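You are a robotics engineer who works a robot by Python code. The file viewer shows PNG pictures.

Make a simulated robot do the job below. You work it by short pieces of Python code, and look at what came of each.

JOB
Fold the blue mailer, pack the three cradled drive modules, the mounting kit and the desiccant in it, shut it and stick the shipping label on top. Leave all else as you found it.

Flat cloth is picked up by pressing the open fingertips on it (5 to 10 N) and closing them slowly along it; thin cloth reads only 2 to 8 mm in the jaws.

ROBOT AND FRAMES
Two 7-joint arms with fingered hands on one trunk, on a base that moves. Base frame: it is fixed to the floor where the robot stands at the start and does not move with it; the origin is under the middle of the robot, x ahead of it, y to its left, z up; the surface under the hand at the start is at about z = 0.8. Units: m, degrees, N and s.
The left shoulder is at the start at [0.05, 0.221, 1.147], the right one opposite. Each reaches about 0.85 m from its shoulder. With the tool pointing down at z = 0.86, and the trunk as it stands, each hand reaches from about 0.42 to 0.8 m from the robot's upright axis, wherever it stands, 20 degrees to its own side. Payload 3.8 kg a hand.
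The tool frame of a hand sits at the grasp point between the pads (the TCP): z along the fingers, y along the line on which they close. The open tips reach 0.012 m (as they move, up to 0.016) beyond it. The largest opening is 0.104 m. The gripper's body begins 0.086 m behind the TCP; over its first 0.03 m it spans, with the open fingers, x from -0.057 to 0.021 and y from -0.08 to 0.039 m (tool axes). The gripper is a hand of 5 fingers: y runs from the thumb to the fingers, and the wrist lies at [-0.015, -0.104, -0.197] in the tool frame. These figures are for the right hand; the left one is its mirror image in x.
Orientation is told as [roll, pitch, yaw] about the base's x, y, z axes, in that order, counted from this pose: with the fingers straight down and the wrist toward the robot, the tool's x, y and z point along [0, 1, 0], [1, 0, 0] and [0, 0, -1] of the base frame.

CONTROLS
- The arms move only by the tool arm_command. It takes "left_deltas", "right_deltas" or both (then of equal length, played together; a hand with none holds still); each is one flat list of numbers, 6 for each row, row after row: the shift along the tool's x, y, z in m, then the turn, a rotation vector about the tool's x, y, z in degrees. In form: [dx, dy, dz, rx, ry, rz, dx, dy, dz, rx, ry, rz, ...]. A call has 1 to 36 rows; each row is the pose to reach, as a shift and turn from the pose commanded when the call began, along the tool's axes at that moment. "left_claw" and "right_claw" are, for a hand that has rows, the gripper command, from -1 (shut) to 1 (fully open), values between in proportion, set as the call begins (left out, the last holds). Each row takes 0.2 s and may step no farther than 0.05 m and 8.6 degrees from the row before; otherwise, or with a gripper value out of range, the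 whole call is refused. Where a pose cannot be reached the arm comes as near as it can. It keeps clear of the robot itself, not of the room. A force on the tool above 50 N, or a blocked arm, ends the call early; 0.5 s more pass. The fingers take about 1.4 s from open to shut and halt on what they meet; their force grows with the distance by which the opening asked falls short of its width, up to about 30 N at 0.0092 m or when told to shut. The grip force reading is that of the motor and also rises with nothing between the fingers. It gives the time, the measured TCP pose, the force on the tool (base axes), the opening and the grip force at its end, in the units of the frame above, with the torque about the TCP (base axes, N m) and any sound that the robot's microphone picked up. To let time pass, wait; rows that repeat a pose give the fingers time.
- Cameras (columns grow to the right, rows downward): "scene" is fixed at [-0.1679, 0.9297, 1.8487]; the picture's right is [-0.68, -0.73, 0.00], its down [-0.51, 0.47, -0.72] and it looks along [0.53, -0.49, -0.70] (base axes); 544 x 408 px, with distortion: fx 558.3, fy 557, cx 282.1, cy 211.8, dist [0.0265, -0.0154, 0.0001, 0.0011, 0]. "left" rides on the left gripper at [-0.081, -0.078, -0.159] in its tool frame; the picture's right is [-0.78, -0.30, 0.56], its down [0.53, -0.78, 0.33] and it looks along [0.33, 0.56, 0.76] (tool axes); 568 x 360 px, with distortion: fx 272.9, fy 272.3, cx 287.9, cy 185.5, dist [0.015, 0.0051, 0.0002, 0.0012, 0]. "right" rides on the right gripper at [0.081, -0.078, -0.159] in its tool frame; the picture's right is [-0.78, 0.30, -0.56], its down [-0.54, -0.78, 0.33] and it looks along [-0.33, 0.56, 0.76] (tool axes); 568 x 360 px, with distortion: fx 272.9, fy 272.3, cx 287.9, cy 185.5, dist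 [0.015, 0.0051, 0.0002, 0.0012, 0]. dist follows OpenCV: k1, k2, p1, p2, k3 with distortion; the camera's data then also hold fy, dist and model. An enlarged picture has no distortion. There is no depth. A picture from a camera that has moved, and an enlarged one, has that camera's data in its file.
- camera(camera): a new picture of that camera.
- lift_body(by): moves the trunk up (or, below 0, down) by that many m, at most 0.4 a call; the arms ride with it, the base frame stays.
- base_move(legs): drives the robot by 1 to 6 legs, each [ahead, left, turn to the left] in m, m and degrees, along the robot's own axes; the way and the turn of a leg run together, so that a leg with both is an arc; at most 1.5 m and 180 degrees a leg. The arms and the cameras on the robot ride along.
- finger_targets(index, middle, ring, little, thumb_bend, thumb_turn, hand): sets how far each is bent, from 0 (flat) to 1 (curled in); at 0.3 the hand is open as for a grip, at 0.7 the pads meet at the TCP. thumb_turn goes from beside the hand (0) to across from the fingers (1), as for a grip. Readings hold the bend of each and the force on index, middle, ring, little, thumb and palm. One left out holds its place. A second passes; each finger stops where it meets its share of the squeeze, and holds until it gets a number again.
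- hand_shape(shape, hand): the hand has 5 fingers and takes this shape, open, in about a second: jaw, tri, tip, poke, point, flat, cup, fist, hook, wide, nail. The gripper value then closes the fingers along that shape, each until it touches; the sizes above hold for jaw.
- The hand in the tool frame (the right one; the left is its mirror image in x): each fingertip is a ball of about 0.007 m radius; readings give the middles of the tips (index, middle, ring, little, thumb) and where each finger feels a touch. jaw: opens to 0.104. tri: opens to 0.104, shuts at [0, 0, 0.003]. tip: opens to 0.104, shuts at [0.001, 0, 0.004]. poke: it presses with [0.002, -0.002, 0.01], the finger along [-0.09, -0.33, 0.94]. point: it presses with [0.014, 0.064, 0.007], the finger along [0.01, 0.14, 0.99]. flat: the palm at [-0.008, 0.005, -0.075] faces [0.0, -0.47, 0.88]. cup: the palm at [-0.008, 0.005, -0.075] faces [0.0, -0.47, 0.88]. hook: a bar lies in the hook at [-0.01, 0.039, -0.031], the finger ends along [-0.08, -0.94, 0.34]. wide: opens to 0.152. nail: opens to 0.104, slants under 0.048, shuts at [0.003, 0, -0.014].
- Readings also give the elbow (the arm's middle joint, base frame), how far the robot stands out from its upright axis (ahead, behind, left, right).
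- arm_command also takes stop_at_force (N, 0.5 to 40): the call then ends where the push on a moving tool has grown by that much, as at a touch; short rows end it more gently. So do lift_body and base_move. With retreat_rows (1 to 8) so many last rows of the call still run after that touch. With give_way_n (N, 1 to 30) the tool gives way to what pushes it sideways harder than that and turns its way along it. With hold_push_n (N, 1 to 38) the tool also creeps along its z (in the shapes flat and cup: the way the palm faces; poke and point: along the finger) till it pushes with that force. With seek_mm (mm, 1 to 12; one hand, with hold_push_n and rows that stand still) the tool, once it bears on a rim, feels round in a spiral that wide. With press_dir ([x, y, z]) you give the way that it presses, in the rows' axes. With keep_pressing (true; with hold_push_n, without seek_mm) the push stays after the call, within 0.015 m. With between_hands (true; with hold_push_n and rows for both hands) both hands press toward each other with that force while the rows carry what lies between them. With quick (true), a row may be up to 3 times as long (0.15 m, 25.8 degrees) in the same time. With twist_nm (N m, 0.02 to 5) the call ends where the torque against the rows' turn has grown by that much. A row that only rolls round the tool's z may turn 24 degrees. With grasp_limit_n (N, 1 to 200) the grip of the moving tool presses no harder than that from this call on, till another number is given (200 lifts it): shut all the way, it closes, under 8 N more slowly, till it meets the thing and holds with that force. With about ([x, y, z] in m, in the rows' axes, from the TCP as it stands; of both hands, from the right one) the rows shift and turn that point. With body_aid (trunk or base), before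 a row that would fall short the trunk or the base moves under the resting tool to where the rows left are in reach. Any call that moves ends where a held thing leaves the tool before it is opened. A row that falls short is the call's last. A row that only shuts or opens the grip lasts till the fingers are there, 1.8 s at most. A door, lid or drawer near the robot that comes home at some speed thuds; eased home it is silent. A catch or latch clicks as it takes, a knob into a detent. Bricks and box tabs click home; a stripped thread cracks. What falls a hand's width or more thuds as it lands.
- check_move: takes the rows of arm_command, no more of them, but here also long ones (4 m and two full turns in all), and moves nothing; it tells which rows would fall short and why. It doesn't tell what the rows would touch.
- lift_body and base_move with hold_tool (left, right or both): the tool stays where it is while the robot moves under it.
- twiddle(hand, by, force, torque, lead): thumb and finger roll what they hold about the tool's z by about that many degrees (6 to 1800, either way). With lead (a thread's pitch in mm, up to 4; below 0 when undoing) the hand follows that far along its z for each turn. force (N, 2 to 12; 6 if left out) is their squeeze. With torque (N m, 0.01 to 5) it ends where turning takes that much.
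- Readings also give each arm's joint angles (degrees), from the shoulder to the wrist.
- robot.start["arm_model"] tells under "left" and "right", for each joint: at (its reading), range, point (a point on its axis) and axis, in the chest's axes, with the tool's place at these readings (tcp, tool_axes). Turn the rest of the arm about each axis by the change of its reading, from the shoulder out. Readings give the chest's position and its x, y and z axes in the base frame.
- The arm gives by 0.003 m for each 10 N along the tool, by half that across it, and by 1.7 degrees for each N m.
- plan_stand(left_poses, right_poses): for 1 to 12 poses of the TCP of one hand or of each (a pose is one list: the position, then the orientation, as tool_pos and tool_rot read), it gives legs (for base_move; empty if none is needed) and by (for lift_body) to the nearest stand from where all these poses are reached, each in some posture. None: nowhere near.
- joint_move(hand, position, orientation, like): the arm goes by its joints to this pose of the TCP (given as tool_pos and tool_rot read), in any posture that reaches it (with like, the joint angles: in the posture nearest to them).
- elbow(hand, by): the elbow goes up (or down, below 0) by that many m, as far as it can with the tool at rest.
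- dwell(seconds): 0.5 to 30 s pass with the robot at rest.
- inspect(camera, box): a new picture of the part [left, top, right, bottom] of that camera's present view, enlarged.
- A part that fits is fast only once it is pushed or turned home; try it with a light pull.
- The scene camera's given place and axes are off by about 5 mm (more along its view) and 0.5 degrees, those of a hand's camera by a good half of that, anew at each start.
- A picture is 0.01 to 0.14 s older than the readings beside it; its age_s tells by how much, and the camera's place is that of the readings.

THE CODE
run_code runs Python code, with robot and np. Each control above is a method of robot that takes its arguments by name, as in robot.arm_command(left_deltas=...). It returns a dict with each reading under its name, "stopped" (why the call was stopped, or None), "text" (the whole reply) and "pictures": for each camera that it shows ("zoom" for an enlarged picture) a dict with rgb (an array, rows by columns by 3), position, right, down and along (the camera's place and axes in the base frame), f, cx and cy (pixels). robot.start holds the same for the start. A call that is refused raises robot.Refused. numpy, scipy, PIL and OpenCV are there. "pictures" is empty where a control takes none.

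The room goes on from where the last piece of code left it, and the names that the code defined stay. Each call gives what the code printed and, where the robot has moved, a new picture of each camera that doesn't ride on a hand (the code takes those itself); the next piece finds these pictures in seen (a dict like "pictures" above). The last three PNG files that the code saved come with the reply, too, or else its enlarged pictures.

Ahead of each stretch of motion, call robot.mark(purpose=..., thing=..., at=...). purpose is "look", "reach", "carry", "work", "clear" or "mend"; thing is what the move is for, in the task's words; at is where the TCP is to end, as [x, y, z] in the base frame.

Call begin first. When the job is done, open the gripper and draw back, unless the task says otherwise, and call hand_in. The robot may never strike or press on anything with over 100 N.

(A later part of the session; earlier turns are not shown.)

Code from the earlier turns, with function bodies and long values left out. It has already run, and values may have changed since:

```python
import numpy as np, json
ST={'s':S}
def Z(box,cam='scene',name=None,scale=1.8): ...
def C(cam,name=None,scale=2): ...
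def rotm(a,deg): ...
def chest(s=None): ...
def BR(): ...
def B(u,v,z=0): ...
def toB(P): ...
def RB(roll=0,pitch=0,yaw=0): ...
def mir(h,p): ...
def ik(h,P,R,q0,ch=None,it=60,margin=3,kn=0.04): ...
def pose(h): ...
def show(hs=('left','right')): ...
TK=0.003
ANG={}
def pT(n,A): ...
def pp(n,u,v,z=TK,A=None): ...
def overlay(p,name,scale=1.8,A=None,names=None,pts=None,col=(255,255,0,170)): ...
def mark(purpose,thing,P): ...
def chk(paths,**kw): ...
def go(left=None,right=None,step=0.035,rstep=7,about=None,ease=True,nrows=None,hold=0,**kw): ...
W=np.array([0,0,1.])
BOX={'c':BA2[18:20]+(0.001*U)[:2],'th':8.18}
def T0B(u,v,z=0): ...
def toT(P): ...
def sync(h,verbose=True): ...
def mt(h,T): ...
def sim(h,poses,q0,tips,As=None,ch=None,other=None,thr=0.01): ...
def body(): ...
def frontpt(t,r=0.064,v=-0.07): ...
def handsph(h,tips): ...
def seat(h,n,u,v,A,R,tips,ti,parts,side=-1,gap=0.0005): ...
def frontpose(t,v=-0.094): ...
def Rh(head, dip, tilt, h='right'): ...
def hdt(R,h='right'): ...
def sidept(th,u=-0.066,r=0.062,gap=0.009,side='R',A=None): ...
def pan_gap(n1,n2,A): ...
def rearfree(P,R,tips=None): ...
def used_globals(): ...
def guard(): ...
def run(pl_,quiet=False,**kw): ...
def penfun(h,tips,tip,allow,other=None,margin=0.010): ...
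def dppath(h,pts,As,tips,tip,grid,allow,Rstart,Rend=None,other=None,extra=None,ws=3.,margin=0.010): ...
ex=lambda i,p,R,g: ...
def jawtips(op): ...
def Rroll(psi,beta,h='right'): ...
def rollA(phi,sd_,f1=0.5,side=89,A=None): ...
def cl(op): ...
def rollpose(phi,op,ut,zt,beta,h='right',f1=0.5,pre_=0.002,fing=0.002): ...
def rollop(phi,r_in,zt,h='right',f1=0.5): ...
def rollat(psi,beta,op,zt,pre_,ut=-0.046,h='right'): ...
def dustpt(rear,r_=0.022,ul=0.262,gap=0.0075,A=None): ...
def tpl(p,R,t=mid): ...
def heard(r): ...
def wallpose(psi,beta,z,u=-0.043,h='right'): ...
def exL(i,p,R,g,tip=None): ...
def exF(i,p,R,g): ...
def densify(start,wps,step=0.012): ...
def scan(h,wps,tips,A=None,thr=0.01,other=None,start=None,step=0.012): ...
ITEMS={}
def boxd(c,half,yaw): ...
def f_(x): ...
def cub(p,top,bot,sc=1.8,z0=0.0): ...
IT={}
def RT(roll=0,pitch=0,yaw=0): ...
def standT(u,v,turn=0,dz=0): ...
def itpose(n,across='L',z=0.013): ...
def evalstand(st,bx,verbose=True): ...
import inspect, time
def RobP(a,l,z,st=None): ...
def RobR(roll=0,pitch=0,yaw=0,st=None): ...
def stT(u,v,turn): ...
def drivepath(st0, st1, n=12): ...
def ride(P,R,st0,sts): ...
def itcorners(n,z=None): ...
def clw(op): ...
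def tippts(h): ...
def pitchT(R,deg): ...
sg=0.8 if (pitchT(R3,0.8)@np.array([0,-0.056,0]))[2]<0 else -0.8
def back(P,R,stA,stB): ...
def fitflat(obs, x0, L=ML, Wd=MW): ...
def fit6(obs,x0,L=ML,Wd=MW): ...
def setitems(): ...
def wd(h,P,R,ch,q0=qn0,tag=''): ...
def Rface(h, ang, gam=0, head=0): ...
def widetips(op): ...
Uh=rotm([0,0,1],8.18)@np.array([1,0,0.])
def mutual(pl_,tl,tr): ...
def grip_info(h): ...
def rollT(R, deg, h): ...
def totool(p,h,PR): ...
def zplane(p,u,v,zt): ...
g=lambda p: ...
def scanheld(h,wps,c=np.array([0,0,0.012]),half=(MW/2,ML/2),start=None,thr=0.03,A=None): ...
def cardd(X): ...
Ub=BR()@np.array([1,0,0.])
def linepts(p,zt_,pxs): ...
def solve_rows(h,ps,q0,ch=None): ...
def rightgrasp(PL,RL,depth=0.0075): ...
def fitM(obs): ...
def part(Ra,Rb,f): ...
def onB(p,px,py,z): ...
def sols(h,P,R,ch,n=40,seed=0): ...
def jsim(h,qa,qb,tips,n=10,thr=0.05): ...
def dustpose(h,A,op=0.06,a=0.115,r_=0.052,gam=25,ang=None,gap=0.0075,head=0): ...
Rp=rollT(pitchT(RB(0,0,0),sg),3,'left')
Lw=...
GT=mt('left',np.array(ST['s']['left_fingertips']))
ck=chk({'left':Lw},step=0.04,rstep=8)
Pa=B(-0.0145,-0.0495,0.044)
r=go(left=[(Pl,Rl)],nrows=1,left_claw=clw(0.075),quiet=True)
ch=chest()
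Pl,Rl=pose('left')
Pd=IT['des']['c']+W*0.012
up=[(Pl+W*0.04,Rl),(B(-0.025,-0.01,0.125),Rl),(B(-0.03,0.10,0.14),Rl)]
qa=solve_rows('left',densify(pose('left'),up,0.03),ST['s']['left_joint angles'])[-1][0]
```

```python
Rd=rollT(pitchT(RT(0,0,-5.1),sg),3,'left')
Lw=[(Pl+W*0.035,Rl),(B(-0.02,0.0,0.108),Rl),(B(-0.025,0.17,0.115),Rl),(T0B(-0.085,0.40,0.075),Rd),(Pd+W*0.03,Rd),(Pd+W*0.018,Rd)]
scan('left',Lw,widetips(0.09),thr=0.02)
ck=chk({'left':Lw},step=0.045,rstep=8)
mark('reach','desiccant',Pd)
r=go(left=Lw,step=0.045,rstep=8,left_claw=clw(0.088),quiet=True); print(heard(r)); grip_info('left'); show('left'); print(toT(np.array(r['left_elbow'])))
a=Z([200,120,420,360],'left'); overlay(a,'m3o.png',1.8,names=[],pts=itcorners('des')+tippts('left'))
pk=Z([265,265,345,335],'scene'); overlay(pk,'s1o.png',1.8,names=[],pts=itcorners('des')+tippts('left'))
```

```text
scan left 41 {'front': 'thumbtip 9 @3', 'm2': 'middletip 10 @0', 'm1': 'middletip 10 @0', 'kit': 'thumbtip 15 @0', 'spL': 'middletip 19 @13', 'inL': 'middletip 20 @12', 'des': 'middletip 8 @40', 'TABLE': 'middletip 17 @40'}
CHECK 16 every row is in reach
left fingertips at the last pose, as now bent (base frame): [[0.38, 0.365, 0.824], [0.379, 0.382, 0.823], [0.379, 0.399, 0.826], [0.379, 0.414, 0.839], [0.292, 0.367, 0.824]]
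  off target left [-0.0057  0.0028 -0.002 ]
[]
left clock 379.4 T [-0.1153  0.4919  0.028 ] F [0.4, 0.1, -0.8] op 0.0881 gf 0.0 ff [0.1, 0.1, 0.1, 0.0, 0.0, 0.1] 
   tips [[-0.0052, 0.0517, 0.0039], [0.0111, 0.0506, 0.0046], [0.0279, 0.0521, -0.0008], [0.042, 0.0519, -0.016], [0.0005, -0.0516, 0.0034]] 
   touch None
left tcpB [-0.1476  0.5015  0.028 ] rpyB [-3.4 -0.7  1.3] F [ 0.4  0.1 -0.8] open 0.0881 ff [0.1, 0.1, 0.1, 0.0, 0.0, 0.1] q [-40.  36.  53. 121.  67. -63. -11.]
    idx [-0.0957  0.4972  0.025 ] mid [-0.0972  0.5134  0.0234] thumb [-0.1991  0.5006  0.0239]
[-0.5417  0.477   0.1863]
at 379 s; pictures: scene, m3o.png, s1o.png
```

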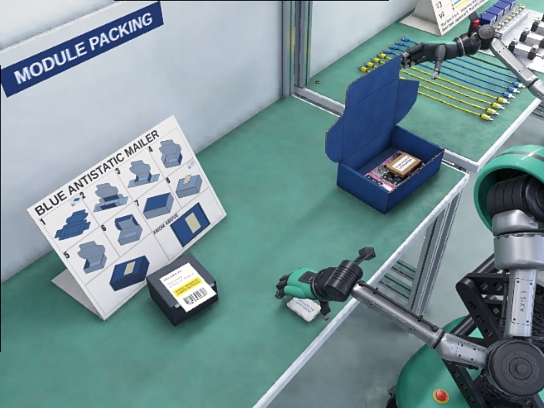

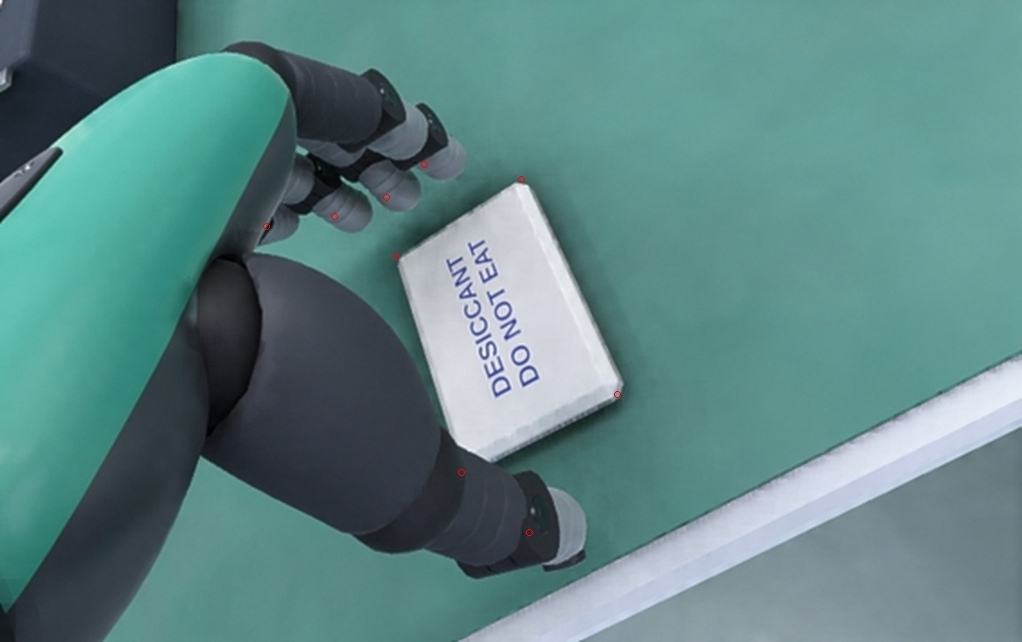

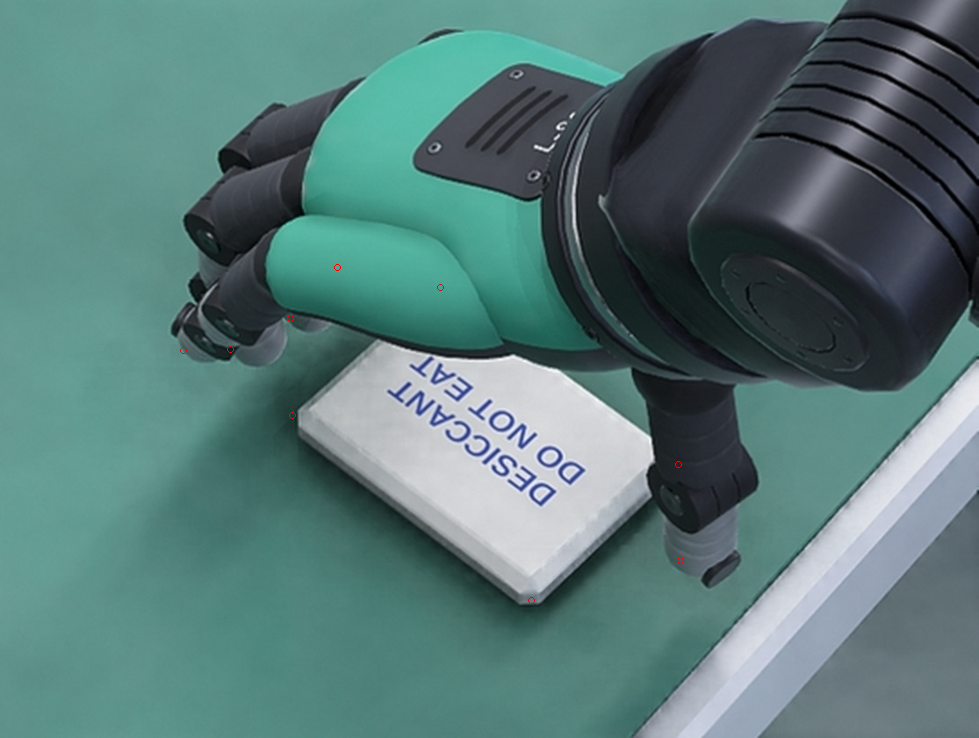

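```python
Rd=rollT(pitchT(RT(0,0,-5.1),sg*0.9),1,'left')
G=T0B(-0.1066,0.4863,0.0112)
sync('left',False)
r=go(left=[(G+W*0.008,Rd),(G,Rd)],nrows=3,quiet=True); print(heard(r)); grip_info('left')
sync('left',False); Pl,Rl=pose('left')
dz=0.0 if r['left_contact_force'][2]>2 else 0.001
r=go(left=[(G-W*dz,Rd)],nrows=4,left_claw=clw(0.06),grasp_limit_n=8,quiet=True); print(heard(r)); grip_info('left')
t0=Z([230,150,400,350],'left','t0.png')
sync('left',False)
r=go(left=[(G+W*0.012,Rd)],nrows=2,quiet=True); print(heard(r)); grip_info('left')
t1=Z([230,150,400,350],'left','t1.png'); pk=Z([265,265,345,335],'scene','s1.png')
```

```text
[]
left clock 380.4 T [-0.1058  0.4888  0.012 ] F [-0.6, 0.8, -0.4] op 0.0881 gf 0.0 ff [0.1, 0.0, 0.0, 0.0, 0.1, 0.0] 
   tips [[-0.0052, 0.0517, 0.0039], [0.0111, 0.0506, 0.0046], [0.0279, 0.0521, -0.0008], [0.042, 0.0519, -0.016], [0.0005, -0.0516, 0.0034]] 
   touch None
[]
left clock 381.7 T [-0.1073  0.4876  0.0122] F [0.6, 1.4, 3.4] op 0.067 gf 8.0 ff [3.2, 2.3, 1.3, 0.0, 9.1, 0.0] 
   tips [[-0.0059, 0.0409, 0.0033], [0.0113, 0.0397, 0.0039], [0.0276, 0.039, 0.0001], [0.0425, 0.0378, -0.0121], [-0.0004, -0.0411, 0.0023]] 
   touch [[-0.0054, 0.0346, 0.0038], [0.0107, 0.0349, 0.0045], [0.0273, 0.0339, 0.0026], None, [-0.0008, -0.0376, 0.0061]]
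[]
left clock 382.6 T [-0.1066  0.4861  0.0234] F [0.2, 0.1, 0.5] op 0.067 gf 7.9 ff [3.4, 2.2, 1.1, 0.1, 6.7, 0.1] 
   tips [[-0.0059, 0.0409, 0.0033], [0.0113, 0.0397, 0.0039], [0.0276, 0.039, 0.0001], [0.0419, 0.0373, -0.0116], [-0.0014, -0.0402, 0.0028]] 
   touch [[-0.0055, 0.0357, 0.004], [0.0109, 0.0344, 0.0038], [0.0278, 0.034, 0.0019], None, [-0.0011, -0.0357, 0.003]]
at 383 s; pictures: scene, t0.png, t1.png, s1.png
```

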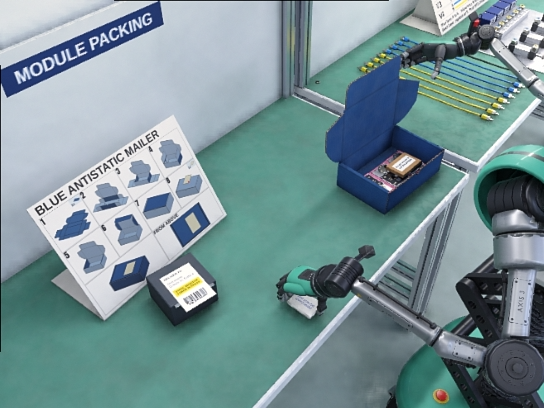

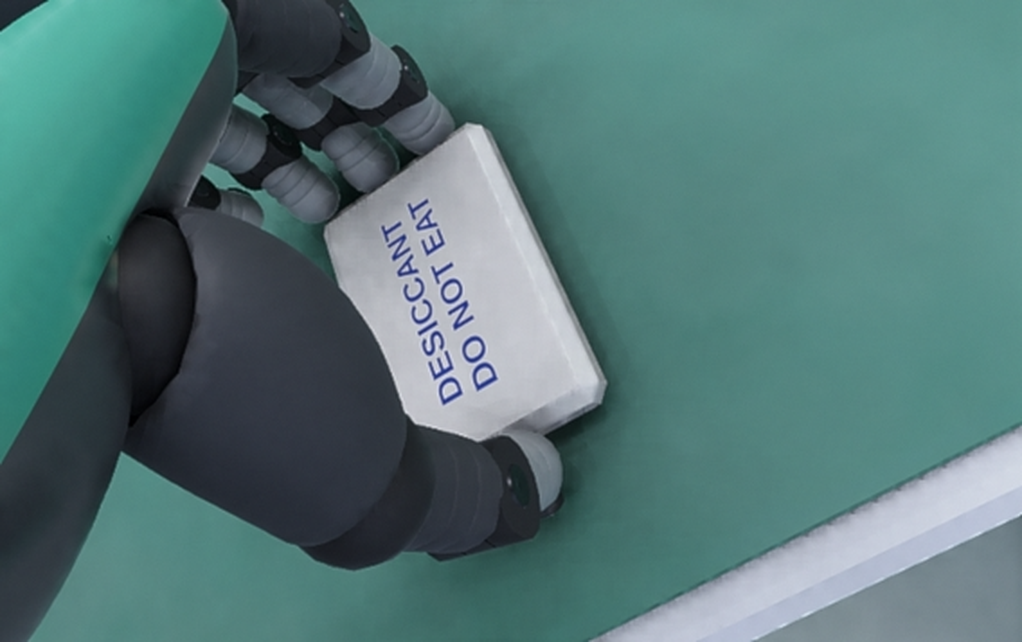

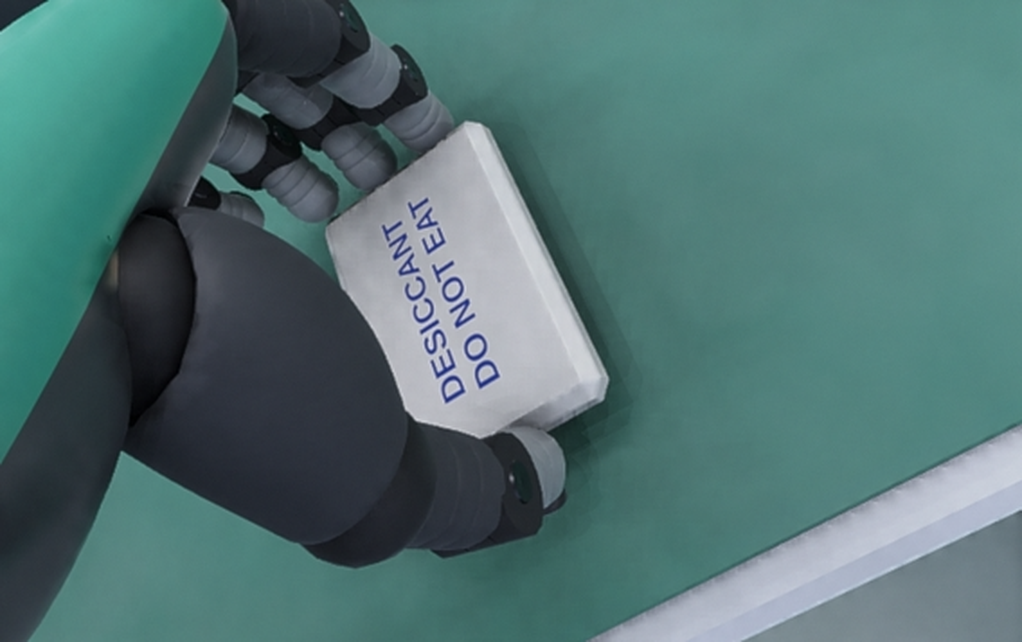

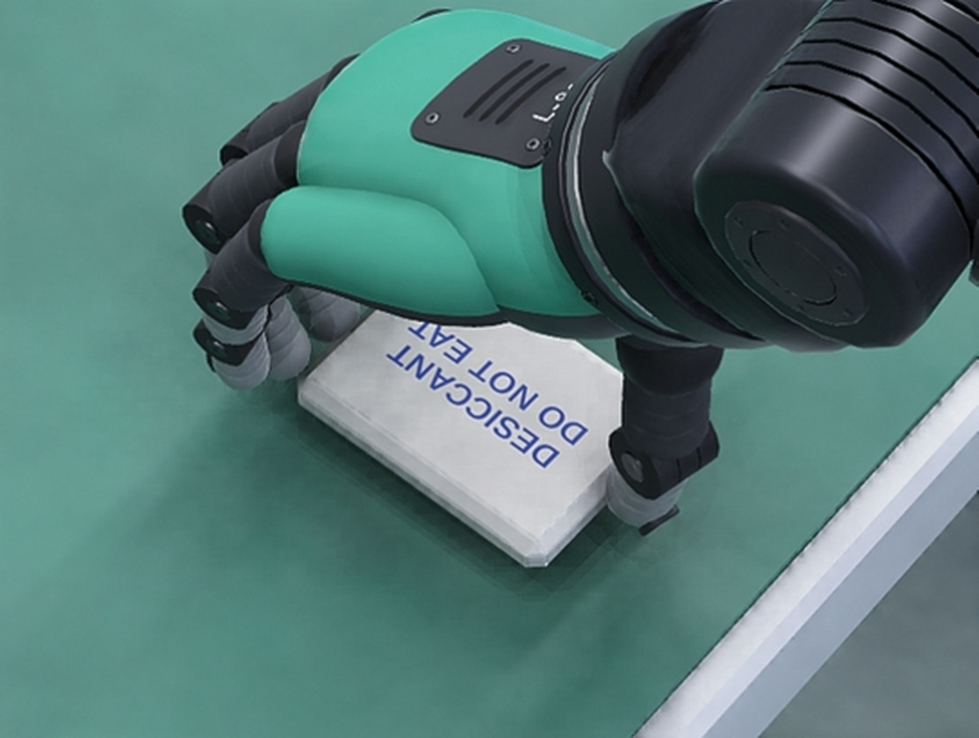

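```python
ITEMS.pop('des',None)
sync('left',False); Pl,Rl=pose('left'); Rp=rollT(pitchT(RB(0,0,0),sg),1,'left')
Lw=[(T0B(-0.085,0.40,0.05),Rl),(B(-0.035,0.22,0.103),Rp),(B(-0.012,0.11,0.112),Rp),(B(-0.005,0.045,0.09),Rp),(B(-0.002,0.033,0.06),Rp),(B(-0.002,0.032,0.044),Rp)]
GT=mt('left',np.array(ST['s']['left_fingertips']))
scan('left',Lw,GT,thr=0.02); scanheld('left',Lw,c=np.array([0.005,0,0.012]),half=(0.024,0.035),thr=0.02)
mark('carry','desiccant',B(-0.002,0.032,0.033))
r=go(left=Lw,step=0.04,rstep=8,quiet=True); print(heard(r)); grip_info('left')
if r['left_opening']>0.062 and r['left_grip_force']>4:
    sync('left',False); Pl,Rl=pose('left'); Pa=B(-0.002,0.032,0.040)
    r=run({'left':[(Pa-W*0.004*k,Rl) for k in range(0,4)]},stop_at_force=2.5,quiet=True); print(heard(r)); grip_info('left')
    sync('left',False); Pl,Rl=pose('left')
    r=go(left=[(Pl,Rl)],nrows=2,left_claw=clw(0.085),quiet=True); print(heard(r)); grip_info('left')
show('left')
a=Z([180,60,460,360],'left','t1.png'); ps=Z([335,125,455,215],'scene','s1.png')
```

```text
scan left 39 {'TABLE': 'thumbtip 16 @0', 'spL': 'ringtip 17 @31', 'inL': 'ringtip 18 @31', 'm1': 'thumbtip 5 @38', 'm3': 'middletip 4 @38'}
  held {'sideL': '14 @36', 'spL': '12 @37', 'inL': '12 @37', 'efL': '19 @37', 'erL': '20 @37', 'kit': '15 @48', 'm1': '2 @48', 'm3': '2 @48'}
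[]
left clock 386.1 T [-0.0227  0.009   0.046 ] F [0.6, 0.7, -0.2] op 0.0645 gf 8.0 ff [3.3, 2.1, 1.1, 0.0, 6.6, 0.1] 
   tips [[-0.0059, 0.0409, 0.0033], [0.0113, 0.0397, 0.0039], [0.0276, 0.039, 0.0001], [0.0419, 0.0373, -0.0116], [-0.0004, -0.0392, 0.0029]] 
   touch [[-0.0054, 0.0355, 0.0044], [0.0115, 0.0354, 0.0039], [0.028, 0.0354, 0.0028], None, [-0.0001, -0.0335, 0.0017]]
["stopped in row 4 (left hand): the force on the tool changed by as much as was asked; the commanded pose now lies on the row's line, as far along as the tool got"]
left clock 387.4 T [-0.0247  0.0082  0.0368] F [-0.1, 0.6, -0.1] op 0.0646 gf 7.7 ff [3.3, 1.9, 1.5, 0.0, 6.9, 0.0] 
   tips [[-0.0068, 0.0399, 0.004], [0.0113, 0.0397, 0.0039], [0.0276, 0.0402, 0.0002], [0.0419, 0.0373, -0.0116], [-0.0004, -0.0392, 0.0029]] 
   touch [[-0.0058, 0.0353, 0.0037], [0.0102, 0.0346, 0.0041], [0.0278, 0.0343, 0.001], None, [-0.0001, -0.0348, 0.0036]]
[]
left clock 389.0 T [-0.0259  0.008   0.0365] F [-0.4, 1.0, -0.5] op 0.0841 gf 0.1 ff [0.0, 0.1, 0.0, 0.0, 0.1, 0.0] 
   tips [[-0.0062, 0.0499, 0.0036], [0.0119, 0.0485, 0.005], [0.0281, 0.0502, -0.0001], [0.0417, 0.0492, -0.0147], [0.0005, -0.0507, 0.0026]] 
   touch None
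left tcpB [-0.0034  0.031   0.0365] rpyB [-1.2 -0.6  0.3] F [-0.4  1.  -0.5] open 0.0841 ff [0.0, 0.1, 0.0, 0.0, 0.1, 0.0] q [ 40.  24. -51. 115.  10. -94.  58.]
    idx [0.0465 0.025  0.0336] mid [0.0451 0.043  0.0318] thumb [-0.0541  0.0312  0.0334]
at 389 s; pictures: scene, t1.png, s1.png
```

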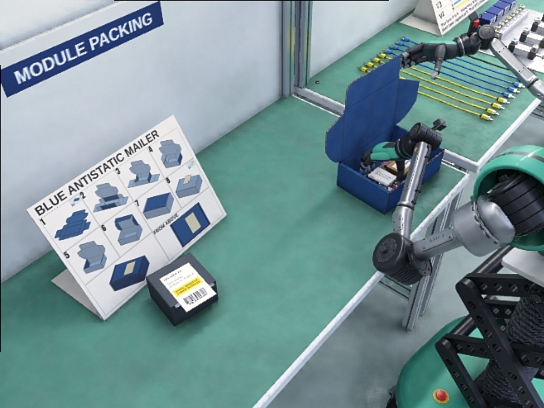

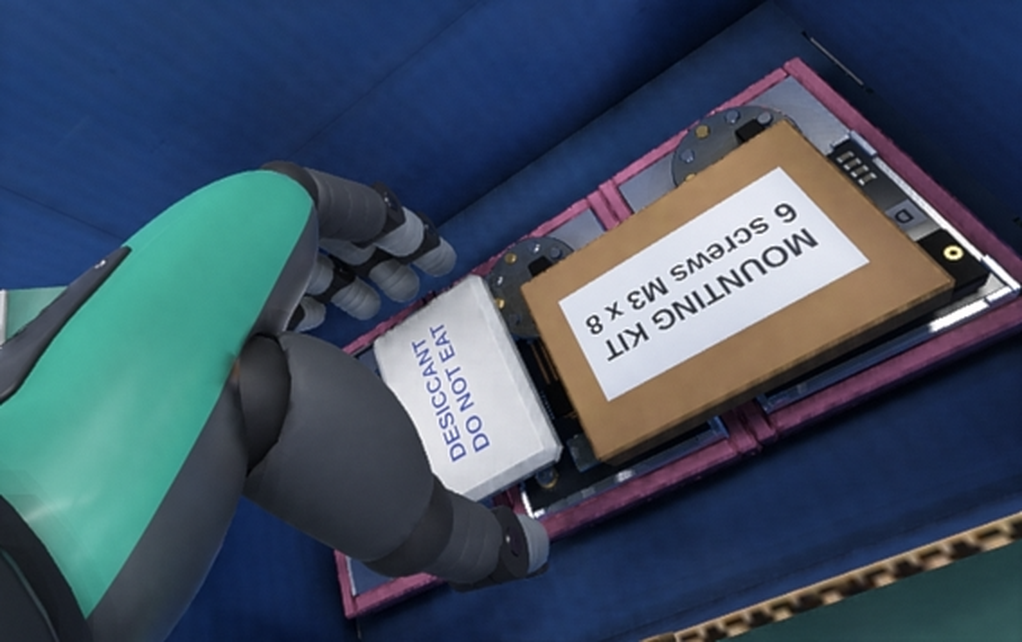

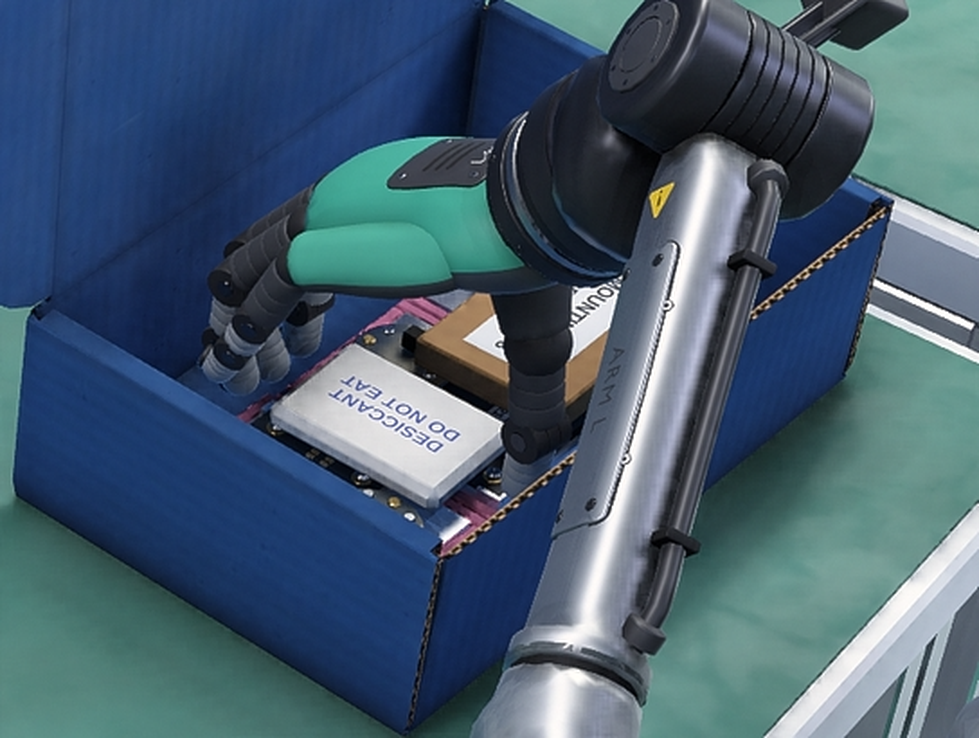

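```python
ITEMS['des']=boxd(B(-0.003,0.036,0.029),[0.035,0.024,0.005],BOX['th'])
plid=Z([320,45,450,190],'scene'); overlay(plid,'s1o.png',1.8,names=['rear','lid','tuck','dustL','dustR'])
def tuckpose(th,ph,dip,r_=0.056,v=0.03,A=None):
    A={**(A or ANG),'lid':th,'tuck':ph}; R=Rh(0,dip,0,'left')
    return (pp('tuck',0.3231+r_,v,TK/2,A)-R[:,2]*0.004,R),A
seq=[(ANG['lid'],0,62),(15,1,48),(30,3,36),(32,20,26),(27,45,20),(14,75,15),(0,100,11),(-11,124,7)]
TP=[tuckpose(*s) for s in seq]
sync('left',False); Pl,Rl=pose('left'); P0,R0t=TP[0][0]
Lw=[(Pl+W*0.04,Rl),(B(-0.02,0.03,0.14),Rh(0,82,0,'left')),(B(-0.005,0.03,0.27),Rh(0,66,0,'left')),(B(0.04,0.03,0.335),R0t),(P0+W*0.028-Ub*0.006,R0t),(P0,R0t)]
scan('left',Lw,jawtips(0.06),thr=0.025)
q=sim('left',Lw,ST['s']['left_joint angles'],jawtips(0.06))
sim('left',[t[0] for t in TP],q,jawtips(0.003),As=[t[1] for t in TP],thr=0.02)
chk({'left':Lw+[t[0] for t in TP[1:]]},step=0.05,rstep=8.5);
```

```text
scan left 30 {'m1': 'thumbtip 6 @0', 'm3': 'middletip 4 @0', 'des': 'middletip -0 @0', 'tuck': 'littletip 22 @29'}
    0 q[ 45  23 -50 117  13 -99  58] e0.000/0 w[-0.11  0.05  0.27] left 
    1 q[  50   23  -52  126   11 -107   59] e0.000/0 w[-0.15  0.04  0.32] left 
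    2 q[  69   24  -54  130   13 -112   62] e0.000/0 w[-0.18  0.04  0.41] left 
    3 q[  78   23  -51  121   17 -108   58] e0.000/0 w[-0.14  0.04  0.46] left 
    4 q[  79   24  -53  113   18 -100   58] e0.000/0 w[-0.1   0.04  0.45] left 
    5 q[ 77  26 -56 114  16 -97  60] e0.000/0 w[-0.1   0.04  0.43] left 
    0 q[ 78  26 -57 114  17 -97  61] e0.000/0 w[-0.1   0.04  0.43] left tuck:littletip -3
    1 q[ 75  31 -65 130   0 -99  70] e0.000/0 w[-0.17  0.04  0.37] left tuck:littletip -3
    2 q[  70   33  -78  140  -23 -104   75] e0.000/0 w[-0.24  0.04  0.3 ] left tuck:littletip -2
    3 q[  66   34  -87  140  -44 -103   77] e0.000/0 w[-0.26  0.04  0.25] left tuck:littletip -1
    4 q[ 61  35 -90 136 -55 -99  80] e0.000/0 w[-0.26  0.04  0.22] left tuck:indextip -0
    5 q[ 59  36 -88 130 -59 -93  85] e0.000/0 w[-0.22  0.04  0.19] left tuck:indextip -0
    6 q[ 59  35 -85 121 -63 -87  91] e0.000/0 w[-0.18  0.04  0.17] left tuck:indextip -1
    7 q[ 57  33 -84 111 -68 -84  99] e0.000/0 w[-0.14  0.04  0.14] left tuck:indextip -1
CHECK 16 every row is in reach
left fingertips at the last pose, as now bent (base frame): [[0.577, -0.099, 1.066], [0.576, -0.081, 1.066], [0.572, -0.065, 1.067], [0.556, -0.052, 1.068], [0.563, -0.093, 0.966]]
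at 389 s; pictures: scene, s1o.png
```

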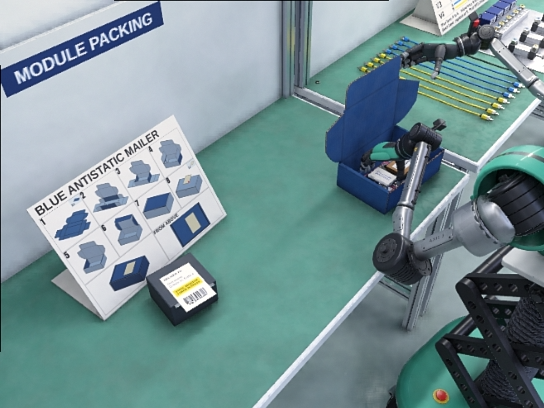

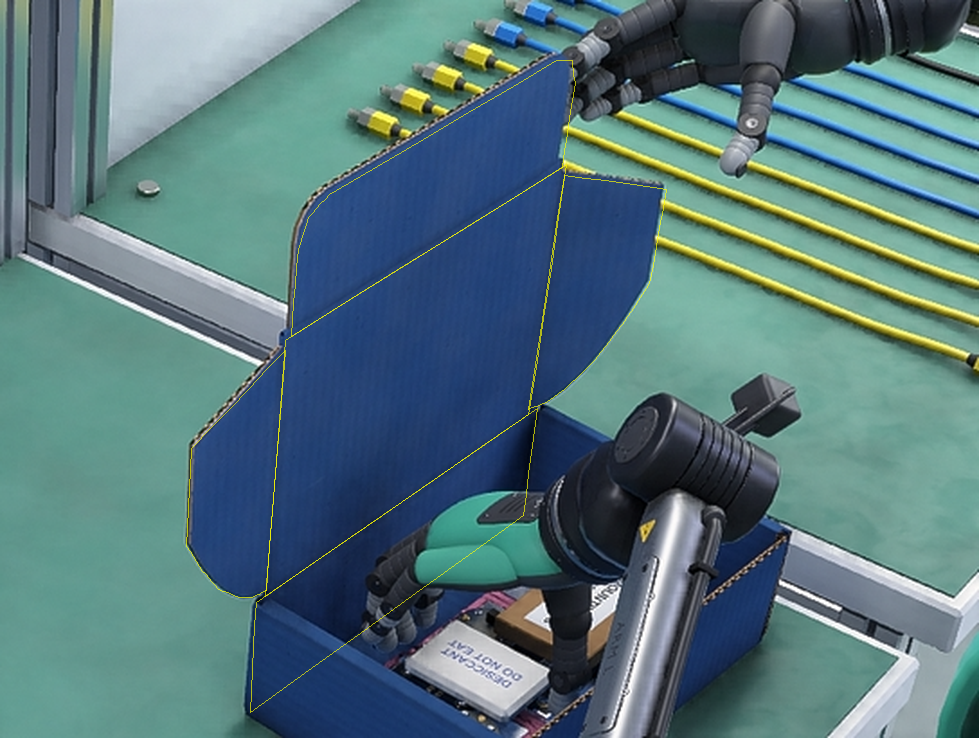

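```python
def guidepose(h,th,fl,op=0.055,a=0.118,r_=0.05,gam=30,lag=0.0,A=None):
    # thumb on the dust flap, middle/index tip on the lid's back
    n='dustR' if h=='right' else 'dustL'; s=-1 if h=='right' else 1
    A={**(A or ANG),'lid':th,n:fl}; X=pp(n,0.1603+a,s*(0.1167+r_),-0.007,A); t=th+A['rear']-90
    R=rotm(BR()[:,1],-t)@rotm(BR()[:,0],s*gam)@Rface(h,0,0)
    return (X-R@mir(h,jawtips(op)[4]),R),A
def pincer(th,ph,op=0.062,r_=0.048,v=-0.03,A=None,h='right'):
    A={**(A or ANG),'lid':th,'tuck':ph}; X=pp('tuck',0.3231+r_,v,-0.007,A); T=mt(h,jawtips(op))
    def gap(d): R=Rh(0,d,0,h); return min(pan_gap('lid',X+R@(t-T[4]),A) for t in T[:3])-0.007
    ds=np.arange(20,120,0.5); g_=np.array([gap(d) for d in ds]); d=ds[np.argmin(np.abs(g_))]; R=Rh(0,d,0,h)
    return (X-R@T[4],R),A,d
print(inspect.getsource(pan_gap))
Ad={**ANG,'tuck':82,'dustL':89,'dustR':89}
for back_ in (0,0.07):
    x,y,hd=ST['s']['robot x, y, heading']; cp,cR=chest(); chb=(cp-rotm([0,0,1],hd)@[back_,0,0],cR); print('BACK',back_)
    for h in ('left','right'):
        for th,fl in ((2,0),(2,120),(25,108),(52,108)):
            (P,R),A=guidepose(h,th,fl,A=Ad); wd(h,P,R,chb,[30,35,-15,95,80,-60,15],f'guide {th} {fl}')
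    for th,ph in ((54,82),(62,110),(69,108)):
        (P,R),A,d=pincer(th,ph,A=Ad); wd('right',P,R,chb,[40,30,-45,125,20,-95,50],f'pincer {th} {ph} dip {d}')
    for s in seq[2:4]: wd('left',*tuckpose(*s)[0],chb,[66,34,-87,140,-44,-103,77],f'tuck {s}')
```

```text
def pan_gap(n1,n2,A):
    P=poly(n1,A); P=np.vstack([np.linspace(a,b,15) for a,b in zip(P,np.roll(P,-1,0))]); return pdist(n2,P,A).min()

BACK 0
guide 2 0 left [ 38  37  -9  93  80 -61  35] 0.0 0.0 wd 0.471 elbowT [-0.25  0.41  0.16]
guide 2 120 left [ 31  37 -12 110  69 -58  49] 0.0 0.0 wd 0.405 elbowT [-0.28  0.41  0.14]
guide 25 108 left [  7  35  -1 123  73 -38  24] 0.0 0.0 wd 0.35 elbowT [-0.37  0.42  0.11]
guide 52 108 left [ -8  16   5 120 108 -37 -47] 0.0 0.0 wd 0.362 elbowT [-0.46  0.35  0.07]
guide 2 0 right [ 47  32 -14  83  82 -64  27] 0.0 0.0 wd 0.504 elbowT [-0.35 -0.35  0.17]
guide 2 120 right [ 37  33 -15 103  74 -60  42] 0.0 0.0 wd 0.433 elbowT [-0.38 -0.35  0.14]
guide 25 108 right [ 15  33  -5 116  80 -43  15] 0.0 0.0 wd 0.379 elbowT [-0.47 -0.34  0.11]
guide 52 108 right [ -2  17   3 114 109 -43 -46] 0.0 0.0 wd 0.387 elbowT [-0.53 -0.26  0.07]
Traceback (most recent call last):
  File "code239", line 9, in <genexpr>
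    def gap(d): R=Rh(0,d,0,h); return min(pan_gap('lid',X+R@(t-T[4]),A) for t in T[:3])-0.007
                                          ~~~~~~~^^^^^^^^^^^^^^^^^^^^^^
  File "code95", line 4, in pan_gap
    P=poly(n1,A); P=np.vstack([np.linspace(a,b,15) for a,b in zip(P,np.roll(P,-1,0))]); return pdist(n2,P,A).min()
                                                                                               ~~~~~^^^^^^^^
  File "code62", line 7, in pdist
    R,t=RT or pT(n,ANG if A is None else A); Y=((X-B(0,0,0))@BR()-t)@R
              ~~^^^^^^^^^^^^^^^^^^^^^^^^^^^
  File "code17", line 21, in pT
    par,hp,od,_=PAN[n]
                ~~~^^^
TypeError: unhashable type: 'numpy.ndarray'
at 389 s; pictures: none, as the robot has not moved
```

```python
def inpan(n,X,A): R,t=pT(n,A); return (toB(X)-t)@R
def pincer(th,ph,op=0.062,r_=0.048,v=-0.03,A=None,h='right',head=0):
    A={**(A or ANG),'lid':th,'tuck':ph}; X=pp('tuck',0.3231+r_,v,-0.007,A); T=mt(h,jawtips(op))
    def gap(d): R=Rh(head,d,0,h); return min(-inpan('lid',X+R@(t-T[4]),A)[2] for t in T[:3])-0.007
    ds=np.arange(10,130,0.5); g_=np.array([gap(d) for d in ds]); d=ds[np.argmin(np.abs(g_))]; R=Rh(head,d,0,h)
    return (X-R@T[4],R),A,d
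for back_ in (0,0.07):
    x,y,hd=ST['s']['robot x, y, heading']; cp,cR=chest(); chb=(cp-rotm([0,0,1],hd)@[back_,0,0],cR); print('BACK',back_)
    for h in ('left','right'):
        for th,fl in ((2,0),(52,108)):
            (P,R),A=guidepose(h,th,fl,A=Ad); wd(h,P,R,chb,[30,35,-15,95,80,-60,15],f'guide {th} {fl}')
    for th,ph in ((54,82),(62,110),(69,108)):
        (P,R),A,d=pincer(th,ph,A=Ad); wd('right',P,R,chb,[40,30,-45,125,20,-95,50],f'pincer {th} {ph} dip {d}')
    for s in seq[2:4]: wd('left',*tuckpose(*s)[0],chb,[66,34,-87,140,-44,-103,77],f'tuck {s}')
```

```text
BACK 0
guide 2 0 left [ 38  37  -9  93  80 -61  35] 0.0 0.0 wd 0.471 elbowT [-0.25  0.41  0.16]
guide 52 108 left [ -8  16   5 120 108 -37 -47] 0.0 0.0 wd 0.362 elbowT [-0.46  0.35  0.07]
guide 2 0 right [ 47  32 -14  83  82 -64  27] 0.0 0.0 wd 0.504 elbowT [-0.35 -0.35  0.17]
guide 52 108 right [ -2  17   3 114 109 -43 -46] 0.0 0.0 wd 0.387 elbowT [-0.53 -0.26  0.07]
pincer 54 82 dip 81.5 right [  50   22  -50  130   13 -109   55] 0.0 0.0 wd 0.317 elbowT [-0.31 -0.29  0.15]
pincer 62 110 dip 71.5 right [ 43  27 -55 133  -1 -97  57] 0.0 0.0 wd 0.305 elbowT [-0.35 -0.31  0.13]
pincer 69 108 dip 64.5 right [ 38  30 -60 135 -14 -91  61] 0.0 0.0 wd 0.294 elbowT [-0.37 -0.32  0.12]
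tuck (30, 3, 36) left [  66   33  -75  140  -26 -103   72] 0.0 0.0 wd 0.27 elbowT [-0.18  0.35  0.22]
tuck (32, 20, 26) left [  64   34  -86  140  -44 -102   76] 0.0 0.0 wd 0.27 elbowT [-0.19  0.36  0.2 ]
BACK 0.07
guide 2 0 left [ 53  30 -15  72  79 -62  26] 0.0 0.0 wd 0.538 elbowT [-0.27  0.38  0.19]
guide 52 108 left [  6  16   2 107 106 -38 -46] 0.0 0.0 wd 0.418 elbowT [-0.46  0.35  0.07]
guide 2 0 right [ 62  24 -18  58  82 -65  16] 0.0001 0.0 wd 0.571 elbowT [-0.35 -0.31  0.21]
guide 52 108 right [ 13  15   0 100 108 -45 -46] 0.0 0.0 wd 0.445 elbowT [-0.53 -0.25  0.07]
pincer 54 82 dip 81.5 right [  55   20  -47  117   16 -100   50] 0.0 0.0 wd 0.377 elbowT [-0.36 -0.28  0.17]
pincer 62 110 dip 71.5 right [ 48  24 -52 120   3 -89  54] 0.0 0.0 wd 0.363 elbowT [-0.4  -0.29  0.15]
pincer 69 108 dip 64.5 right [ 42  27 -55 123  -8 -83  58] 0.0 0.0 wd 0.349 elbowT [-0.42 -0.3   0.13]
tuck (30, 3, 36) left [ 70  33 -73 128 -20 -92  75] 0.0 0.0 wd 0.324 elbowT [-0.24  0.37  0.23]
tuck (32, 20, 26) left [ 67  35 -82 129 -37 -92  82] 0.0 0.0 wd 0.32 elbowT [-0.25  0.38  0.22]
at 389 s; pictures: none, as the robot has not moved
```

```python
Lw=[(Pl+W*0.04,Rl),(B(-0.015,0.03,0.14),Rh(0,80,0,'left')),(B(0.0,0.03,0.26),Rh(0,64,0,'left')),(B(0.03,0.03,0.312),R0t),(P0+W*0.012-Ub*0.012,R0t),(P0,R0t)]
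scan('left',Lw,jawtips(0.085),thr=0.03)
mark('reach','tuck flap of the mailer',P0)
r=go(left=Lw,step=0.04,rstep=8,quiet=True); print(heard(r)); show('left')
a=Z([180,60,460,360],'left'); overlay(a,'t1.png',1.8,names=['tuck','lid'],pts=tippts('left'))
plid=Z([320,35,450,180],'scene'); overlay(plid,'s1o.png',1.8,names=['rear','lid','tuck','dustL','dustR'],pts=tippts('left'))
pr=C('right'); overlay(pr,'r0o.png',2,names=['rear','lid','tuck','dustR'],pts=tippts('left'))
```

```text
scan left 29 {'front': 'thumb 21 @0', 'rear': 'middle 20 @0', 'lid': 'middle 20 @0', 'm1': 'thumbtip 7 @0', 'm3': 'middletip 6 @0', 'kit': 'thumbtip 27 @0', 'des': 'middletip 9 @0', 'tuck': 'middletip 10 @23'}
[]
left tcpB [0.0893 0.03   0.3004] rpyB [  0.1 -27.5   0.2] F [ 0.5 -0.1 -0.5] open 0.0838 ff [0.0, 0.0, 0.0, 0.1, 0.1, 0.0] q [  67.   17.  -44.  113.    6. -100.   48.]
    idx [0.1352 0.0239 0.3202] mid [0.1345 0.0417 0.3194] thumb [0.0455 0.0303 0.2747]
at 391 s; pictures: scene, t1.png, s1o.png, r0o.png
```

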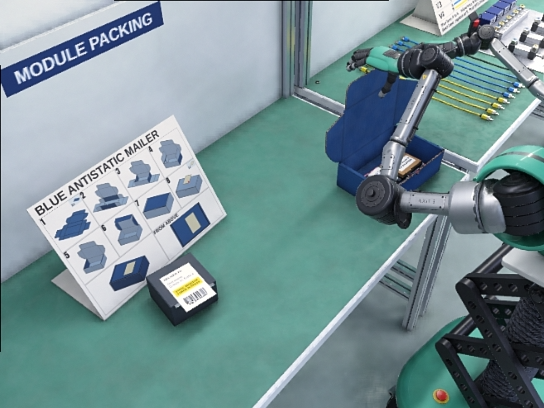

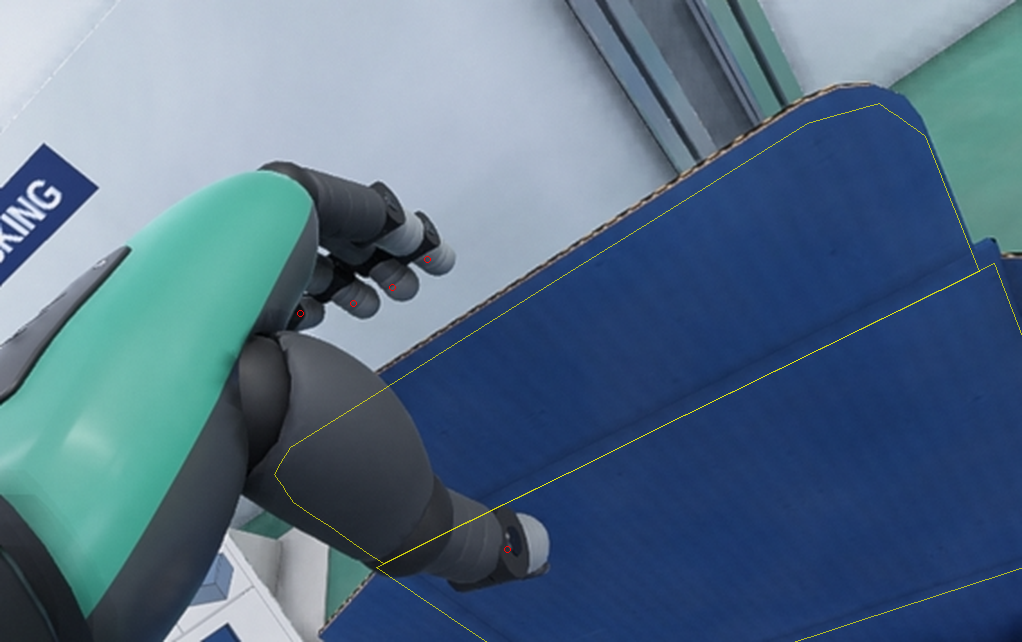

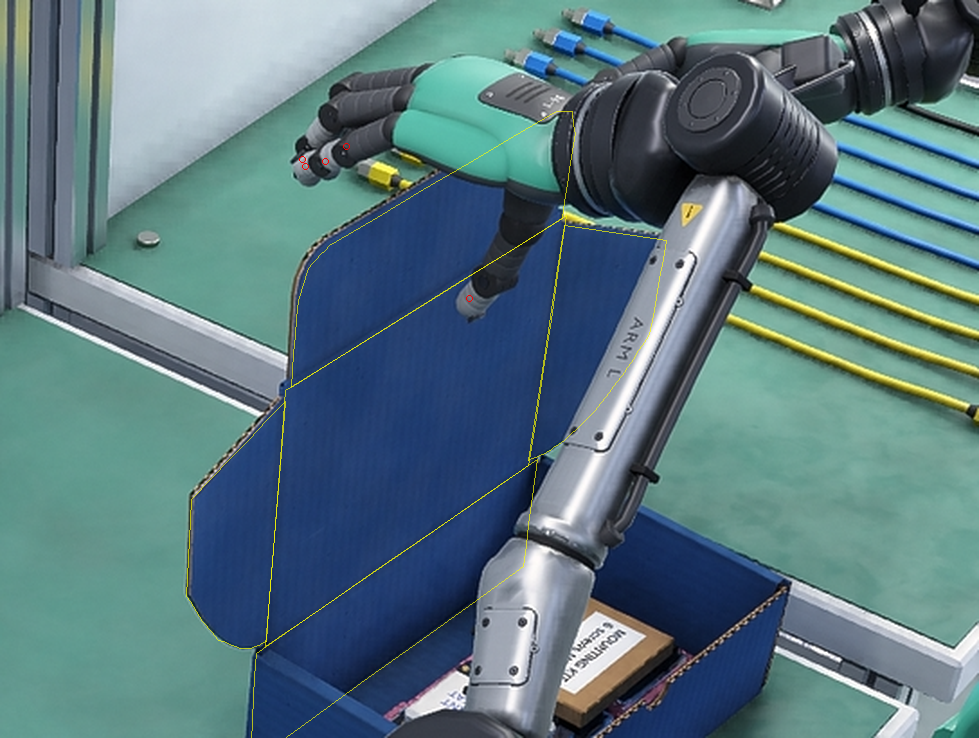

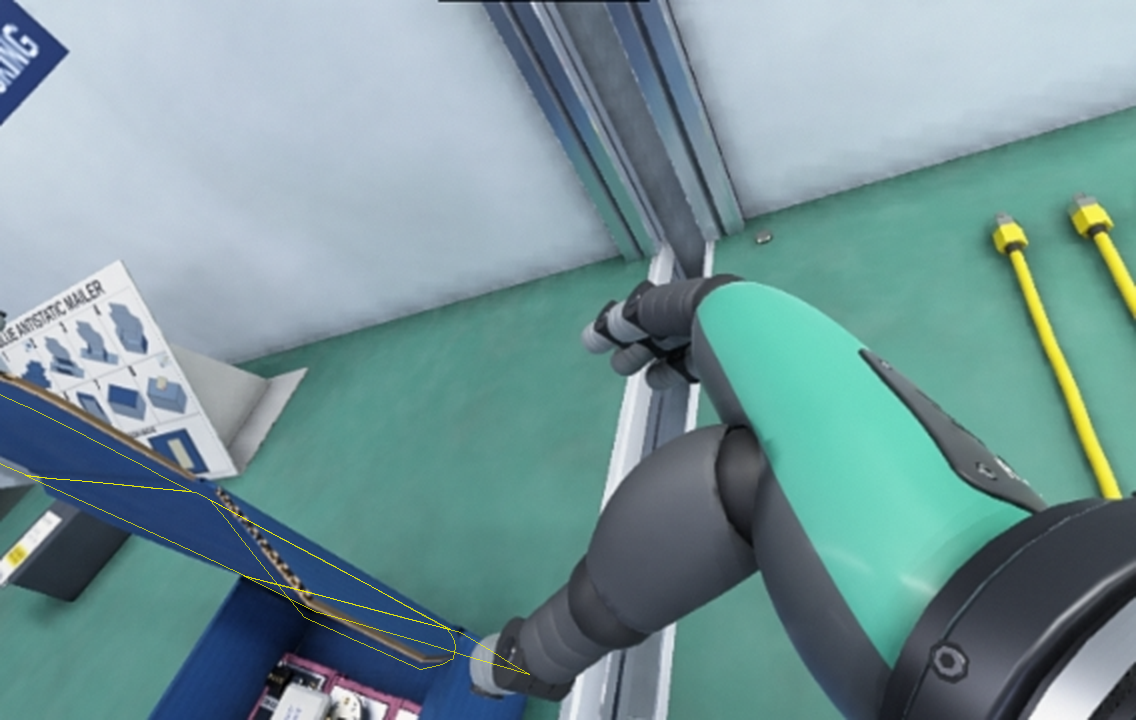

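```python
seq=[(14,1,47),(25,3,37),(27,20,28),(23,45,22),(12,75,16)]
TP=[tuckpose(*s) for s in seq]
sync('left',False)
r=go(left=[(P0+Ub*0.003,R0t)],nrows=5,left_claw=-1,grasp_limit_n=22,quiet=True); print(heard(r)); grip_info('left')
if 0.0005<r['left_opening']<0.012 or r['left_finger forces'][4]>5:
    mark('work','tuck flap of the mailer',TP[-1][0][0])
    sync('left',False)
    r=go(left=[t[0] for t in TP[:3]],step=0.02,rstep=6,quiet=True); print(heard(r)); grip_info('left'); show('left')
plid=Z([320,45,470,215],'scene'); overlay(plid,'s1o.png',1.8,A=TP[2][1],names=['rear','lid','tuck','dustL','dustR','front'],pts=tippts('left'))
pr=C('right','r0.png')
```

```text
[]
left clock 392.9 T [ 0.0683 -0.0037  0.3004] F [0.3, -0.3, -0.1] op 0.0469 gf 0.1 ff [0.1, 0.0, 0.1, 0.0, 0.0, 0.0] 
   tips [[-0.006, 0.0306, 0.0037], [0.0111, 0.0296, 0.0037], [0.0289, 0.0309, -0.001], [0.0417, 0.0314, -0.0124], [0.0, -0.0318, 0.0037]] 
   touch None
at 394 s; pictures: scene, s1o.png, r0.png
```

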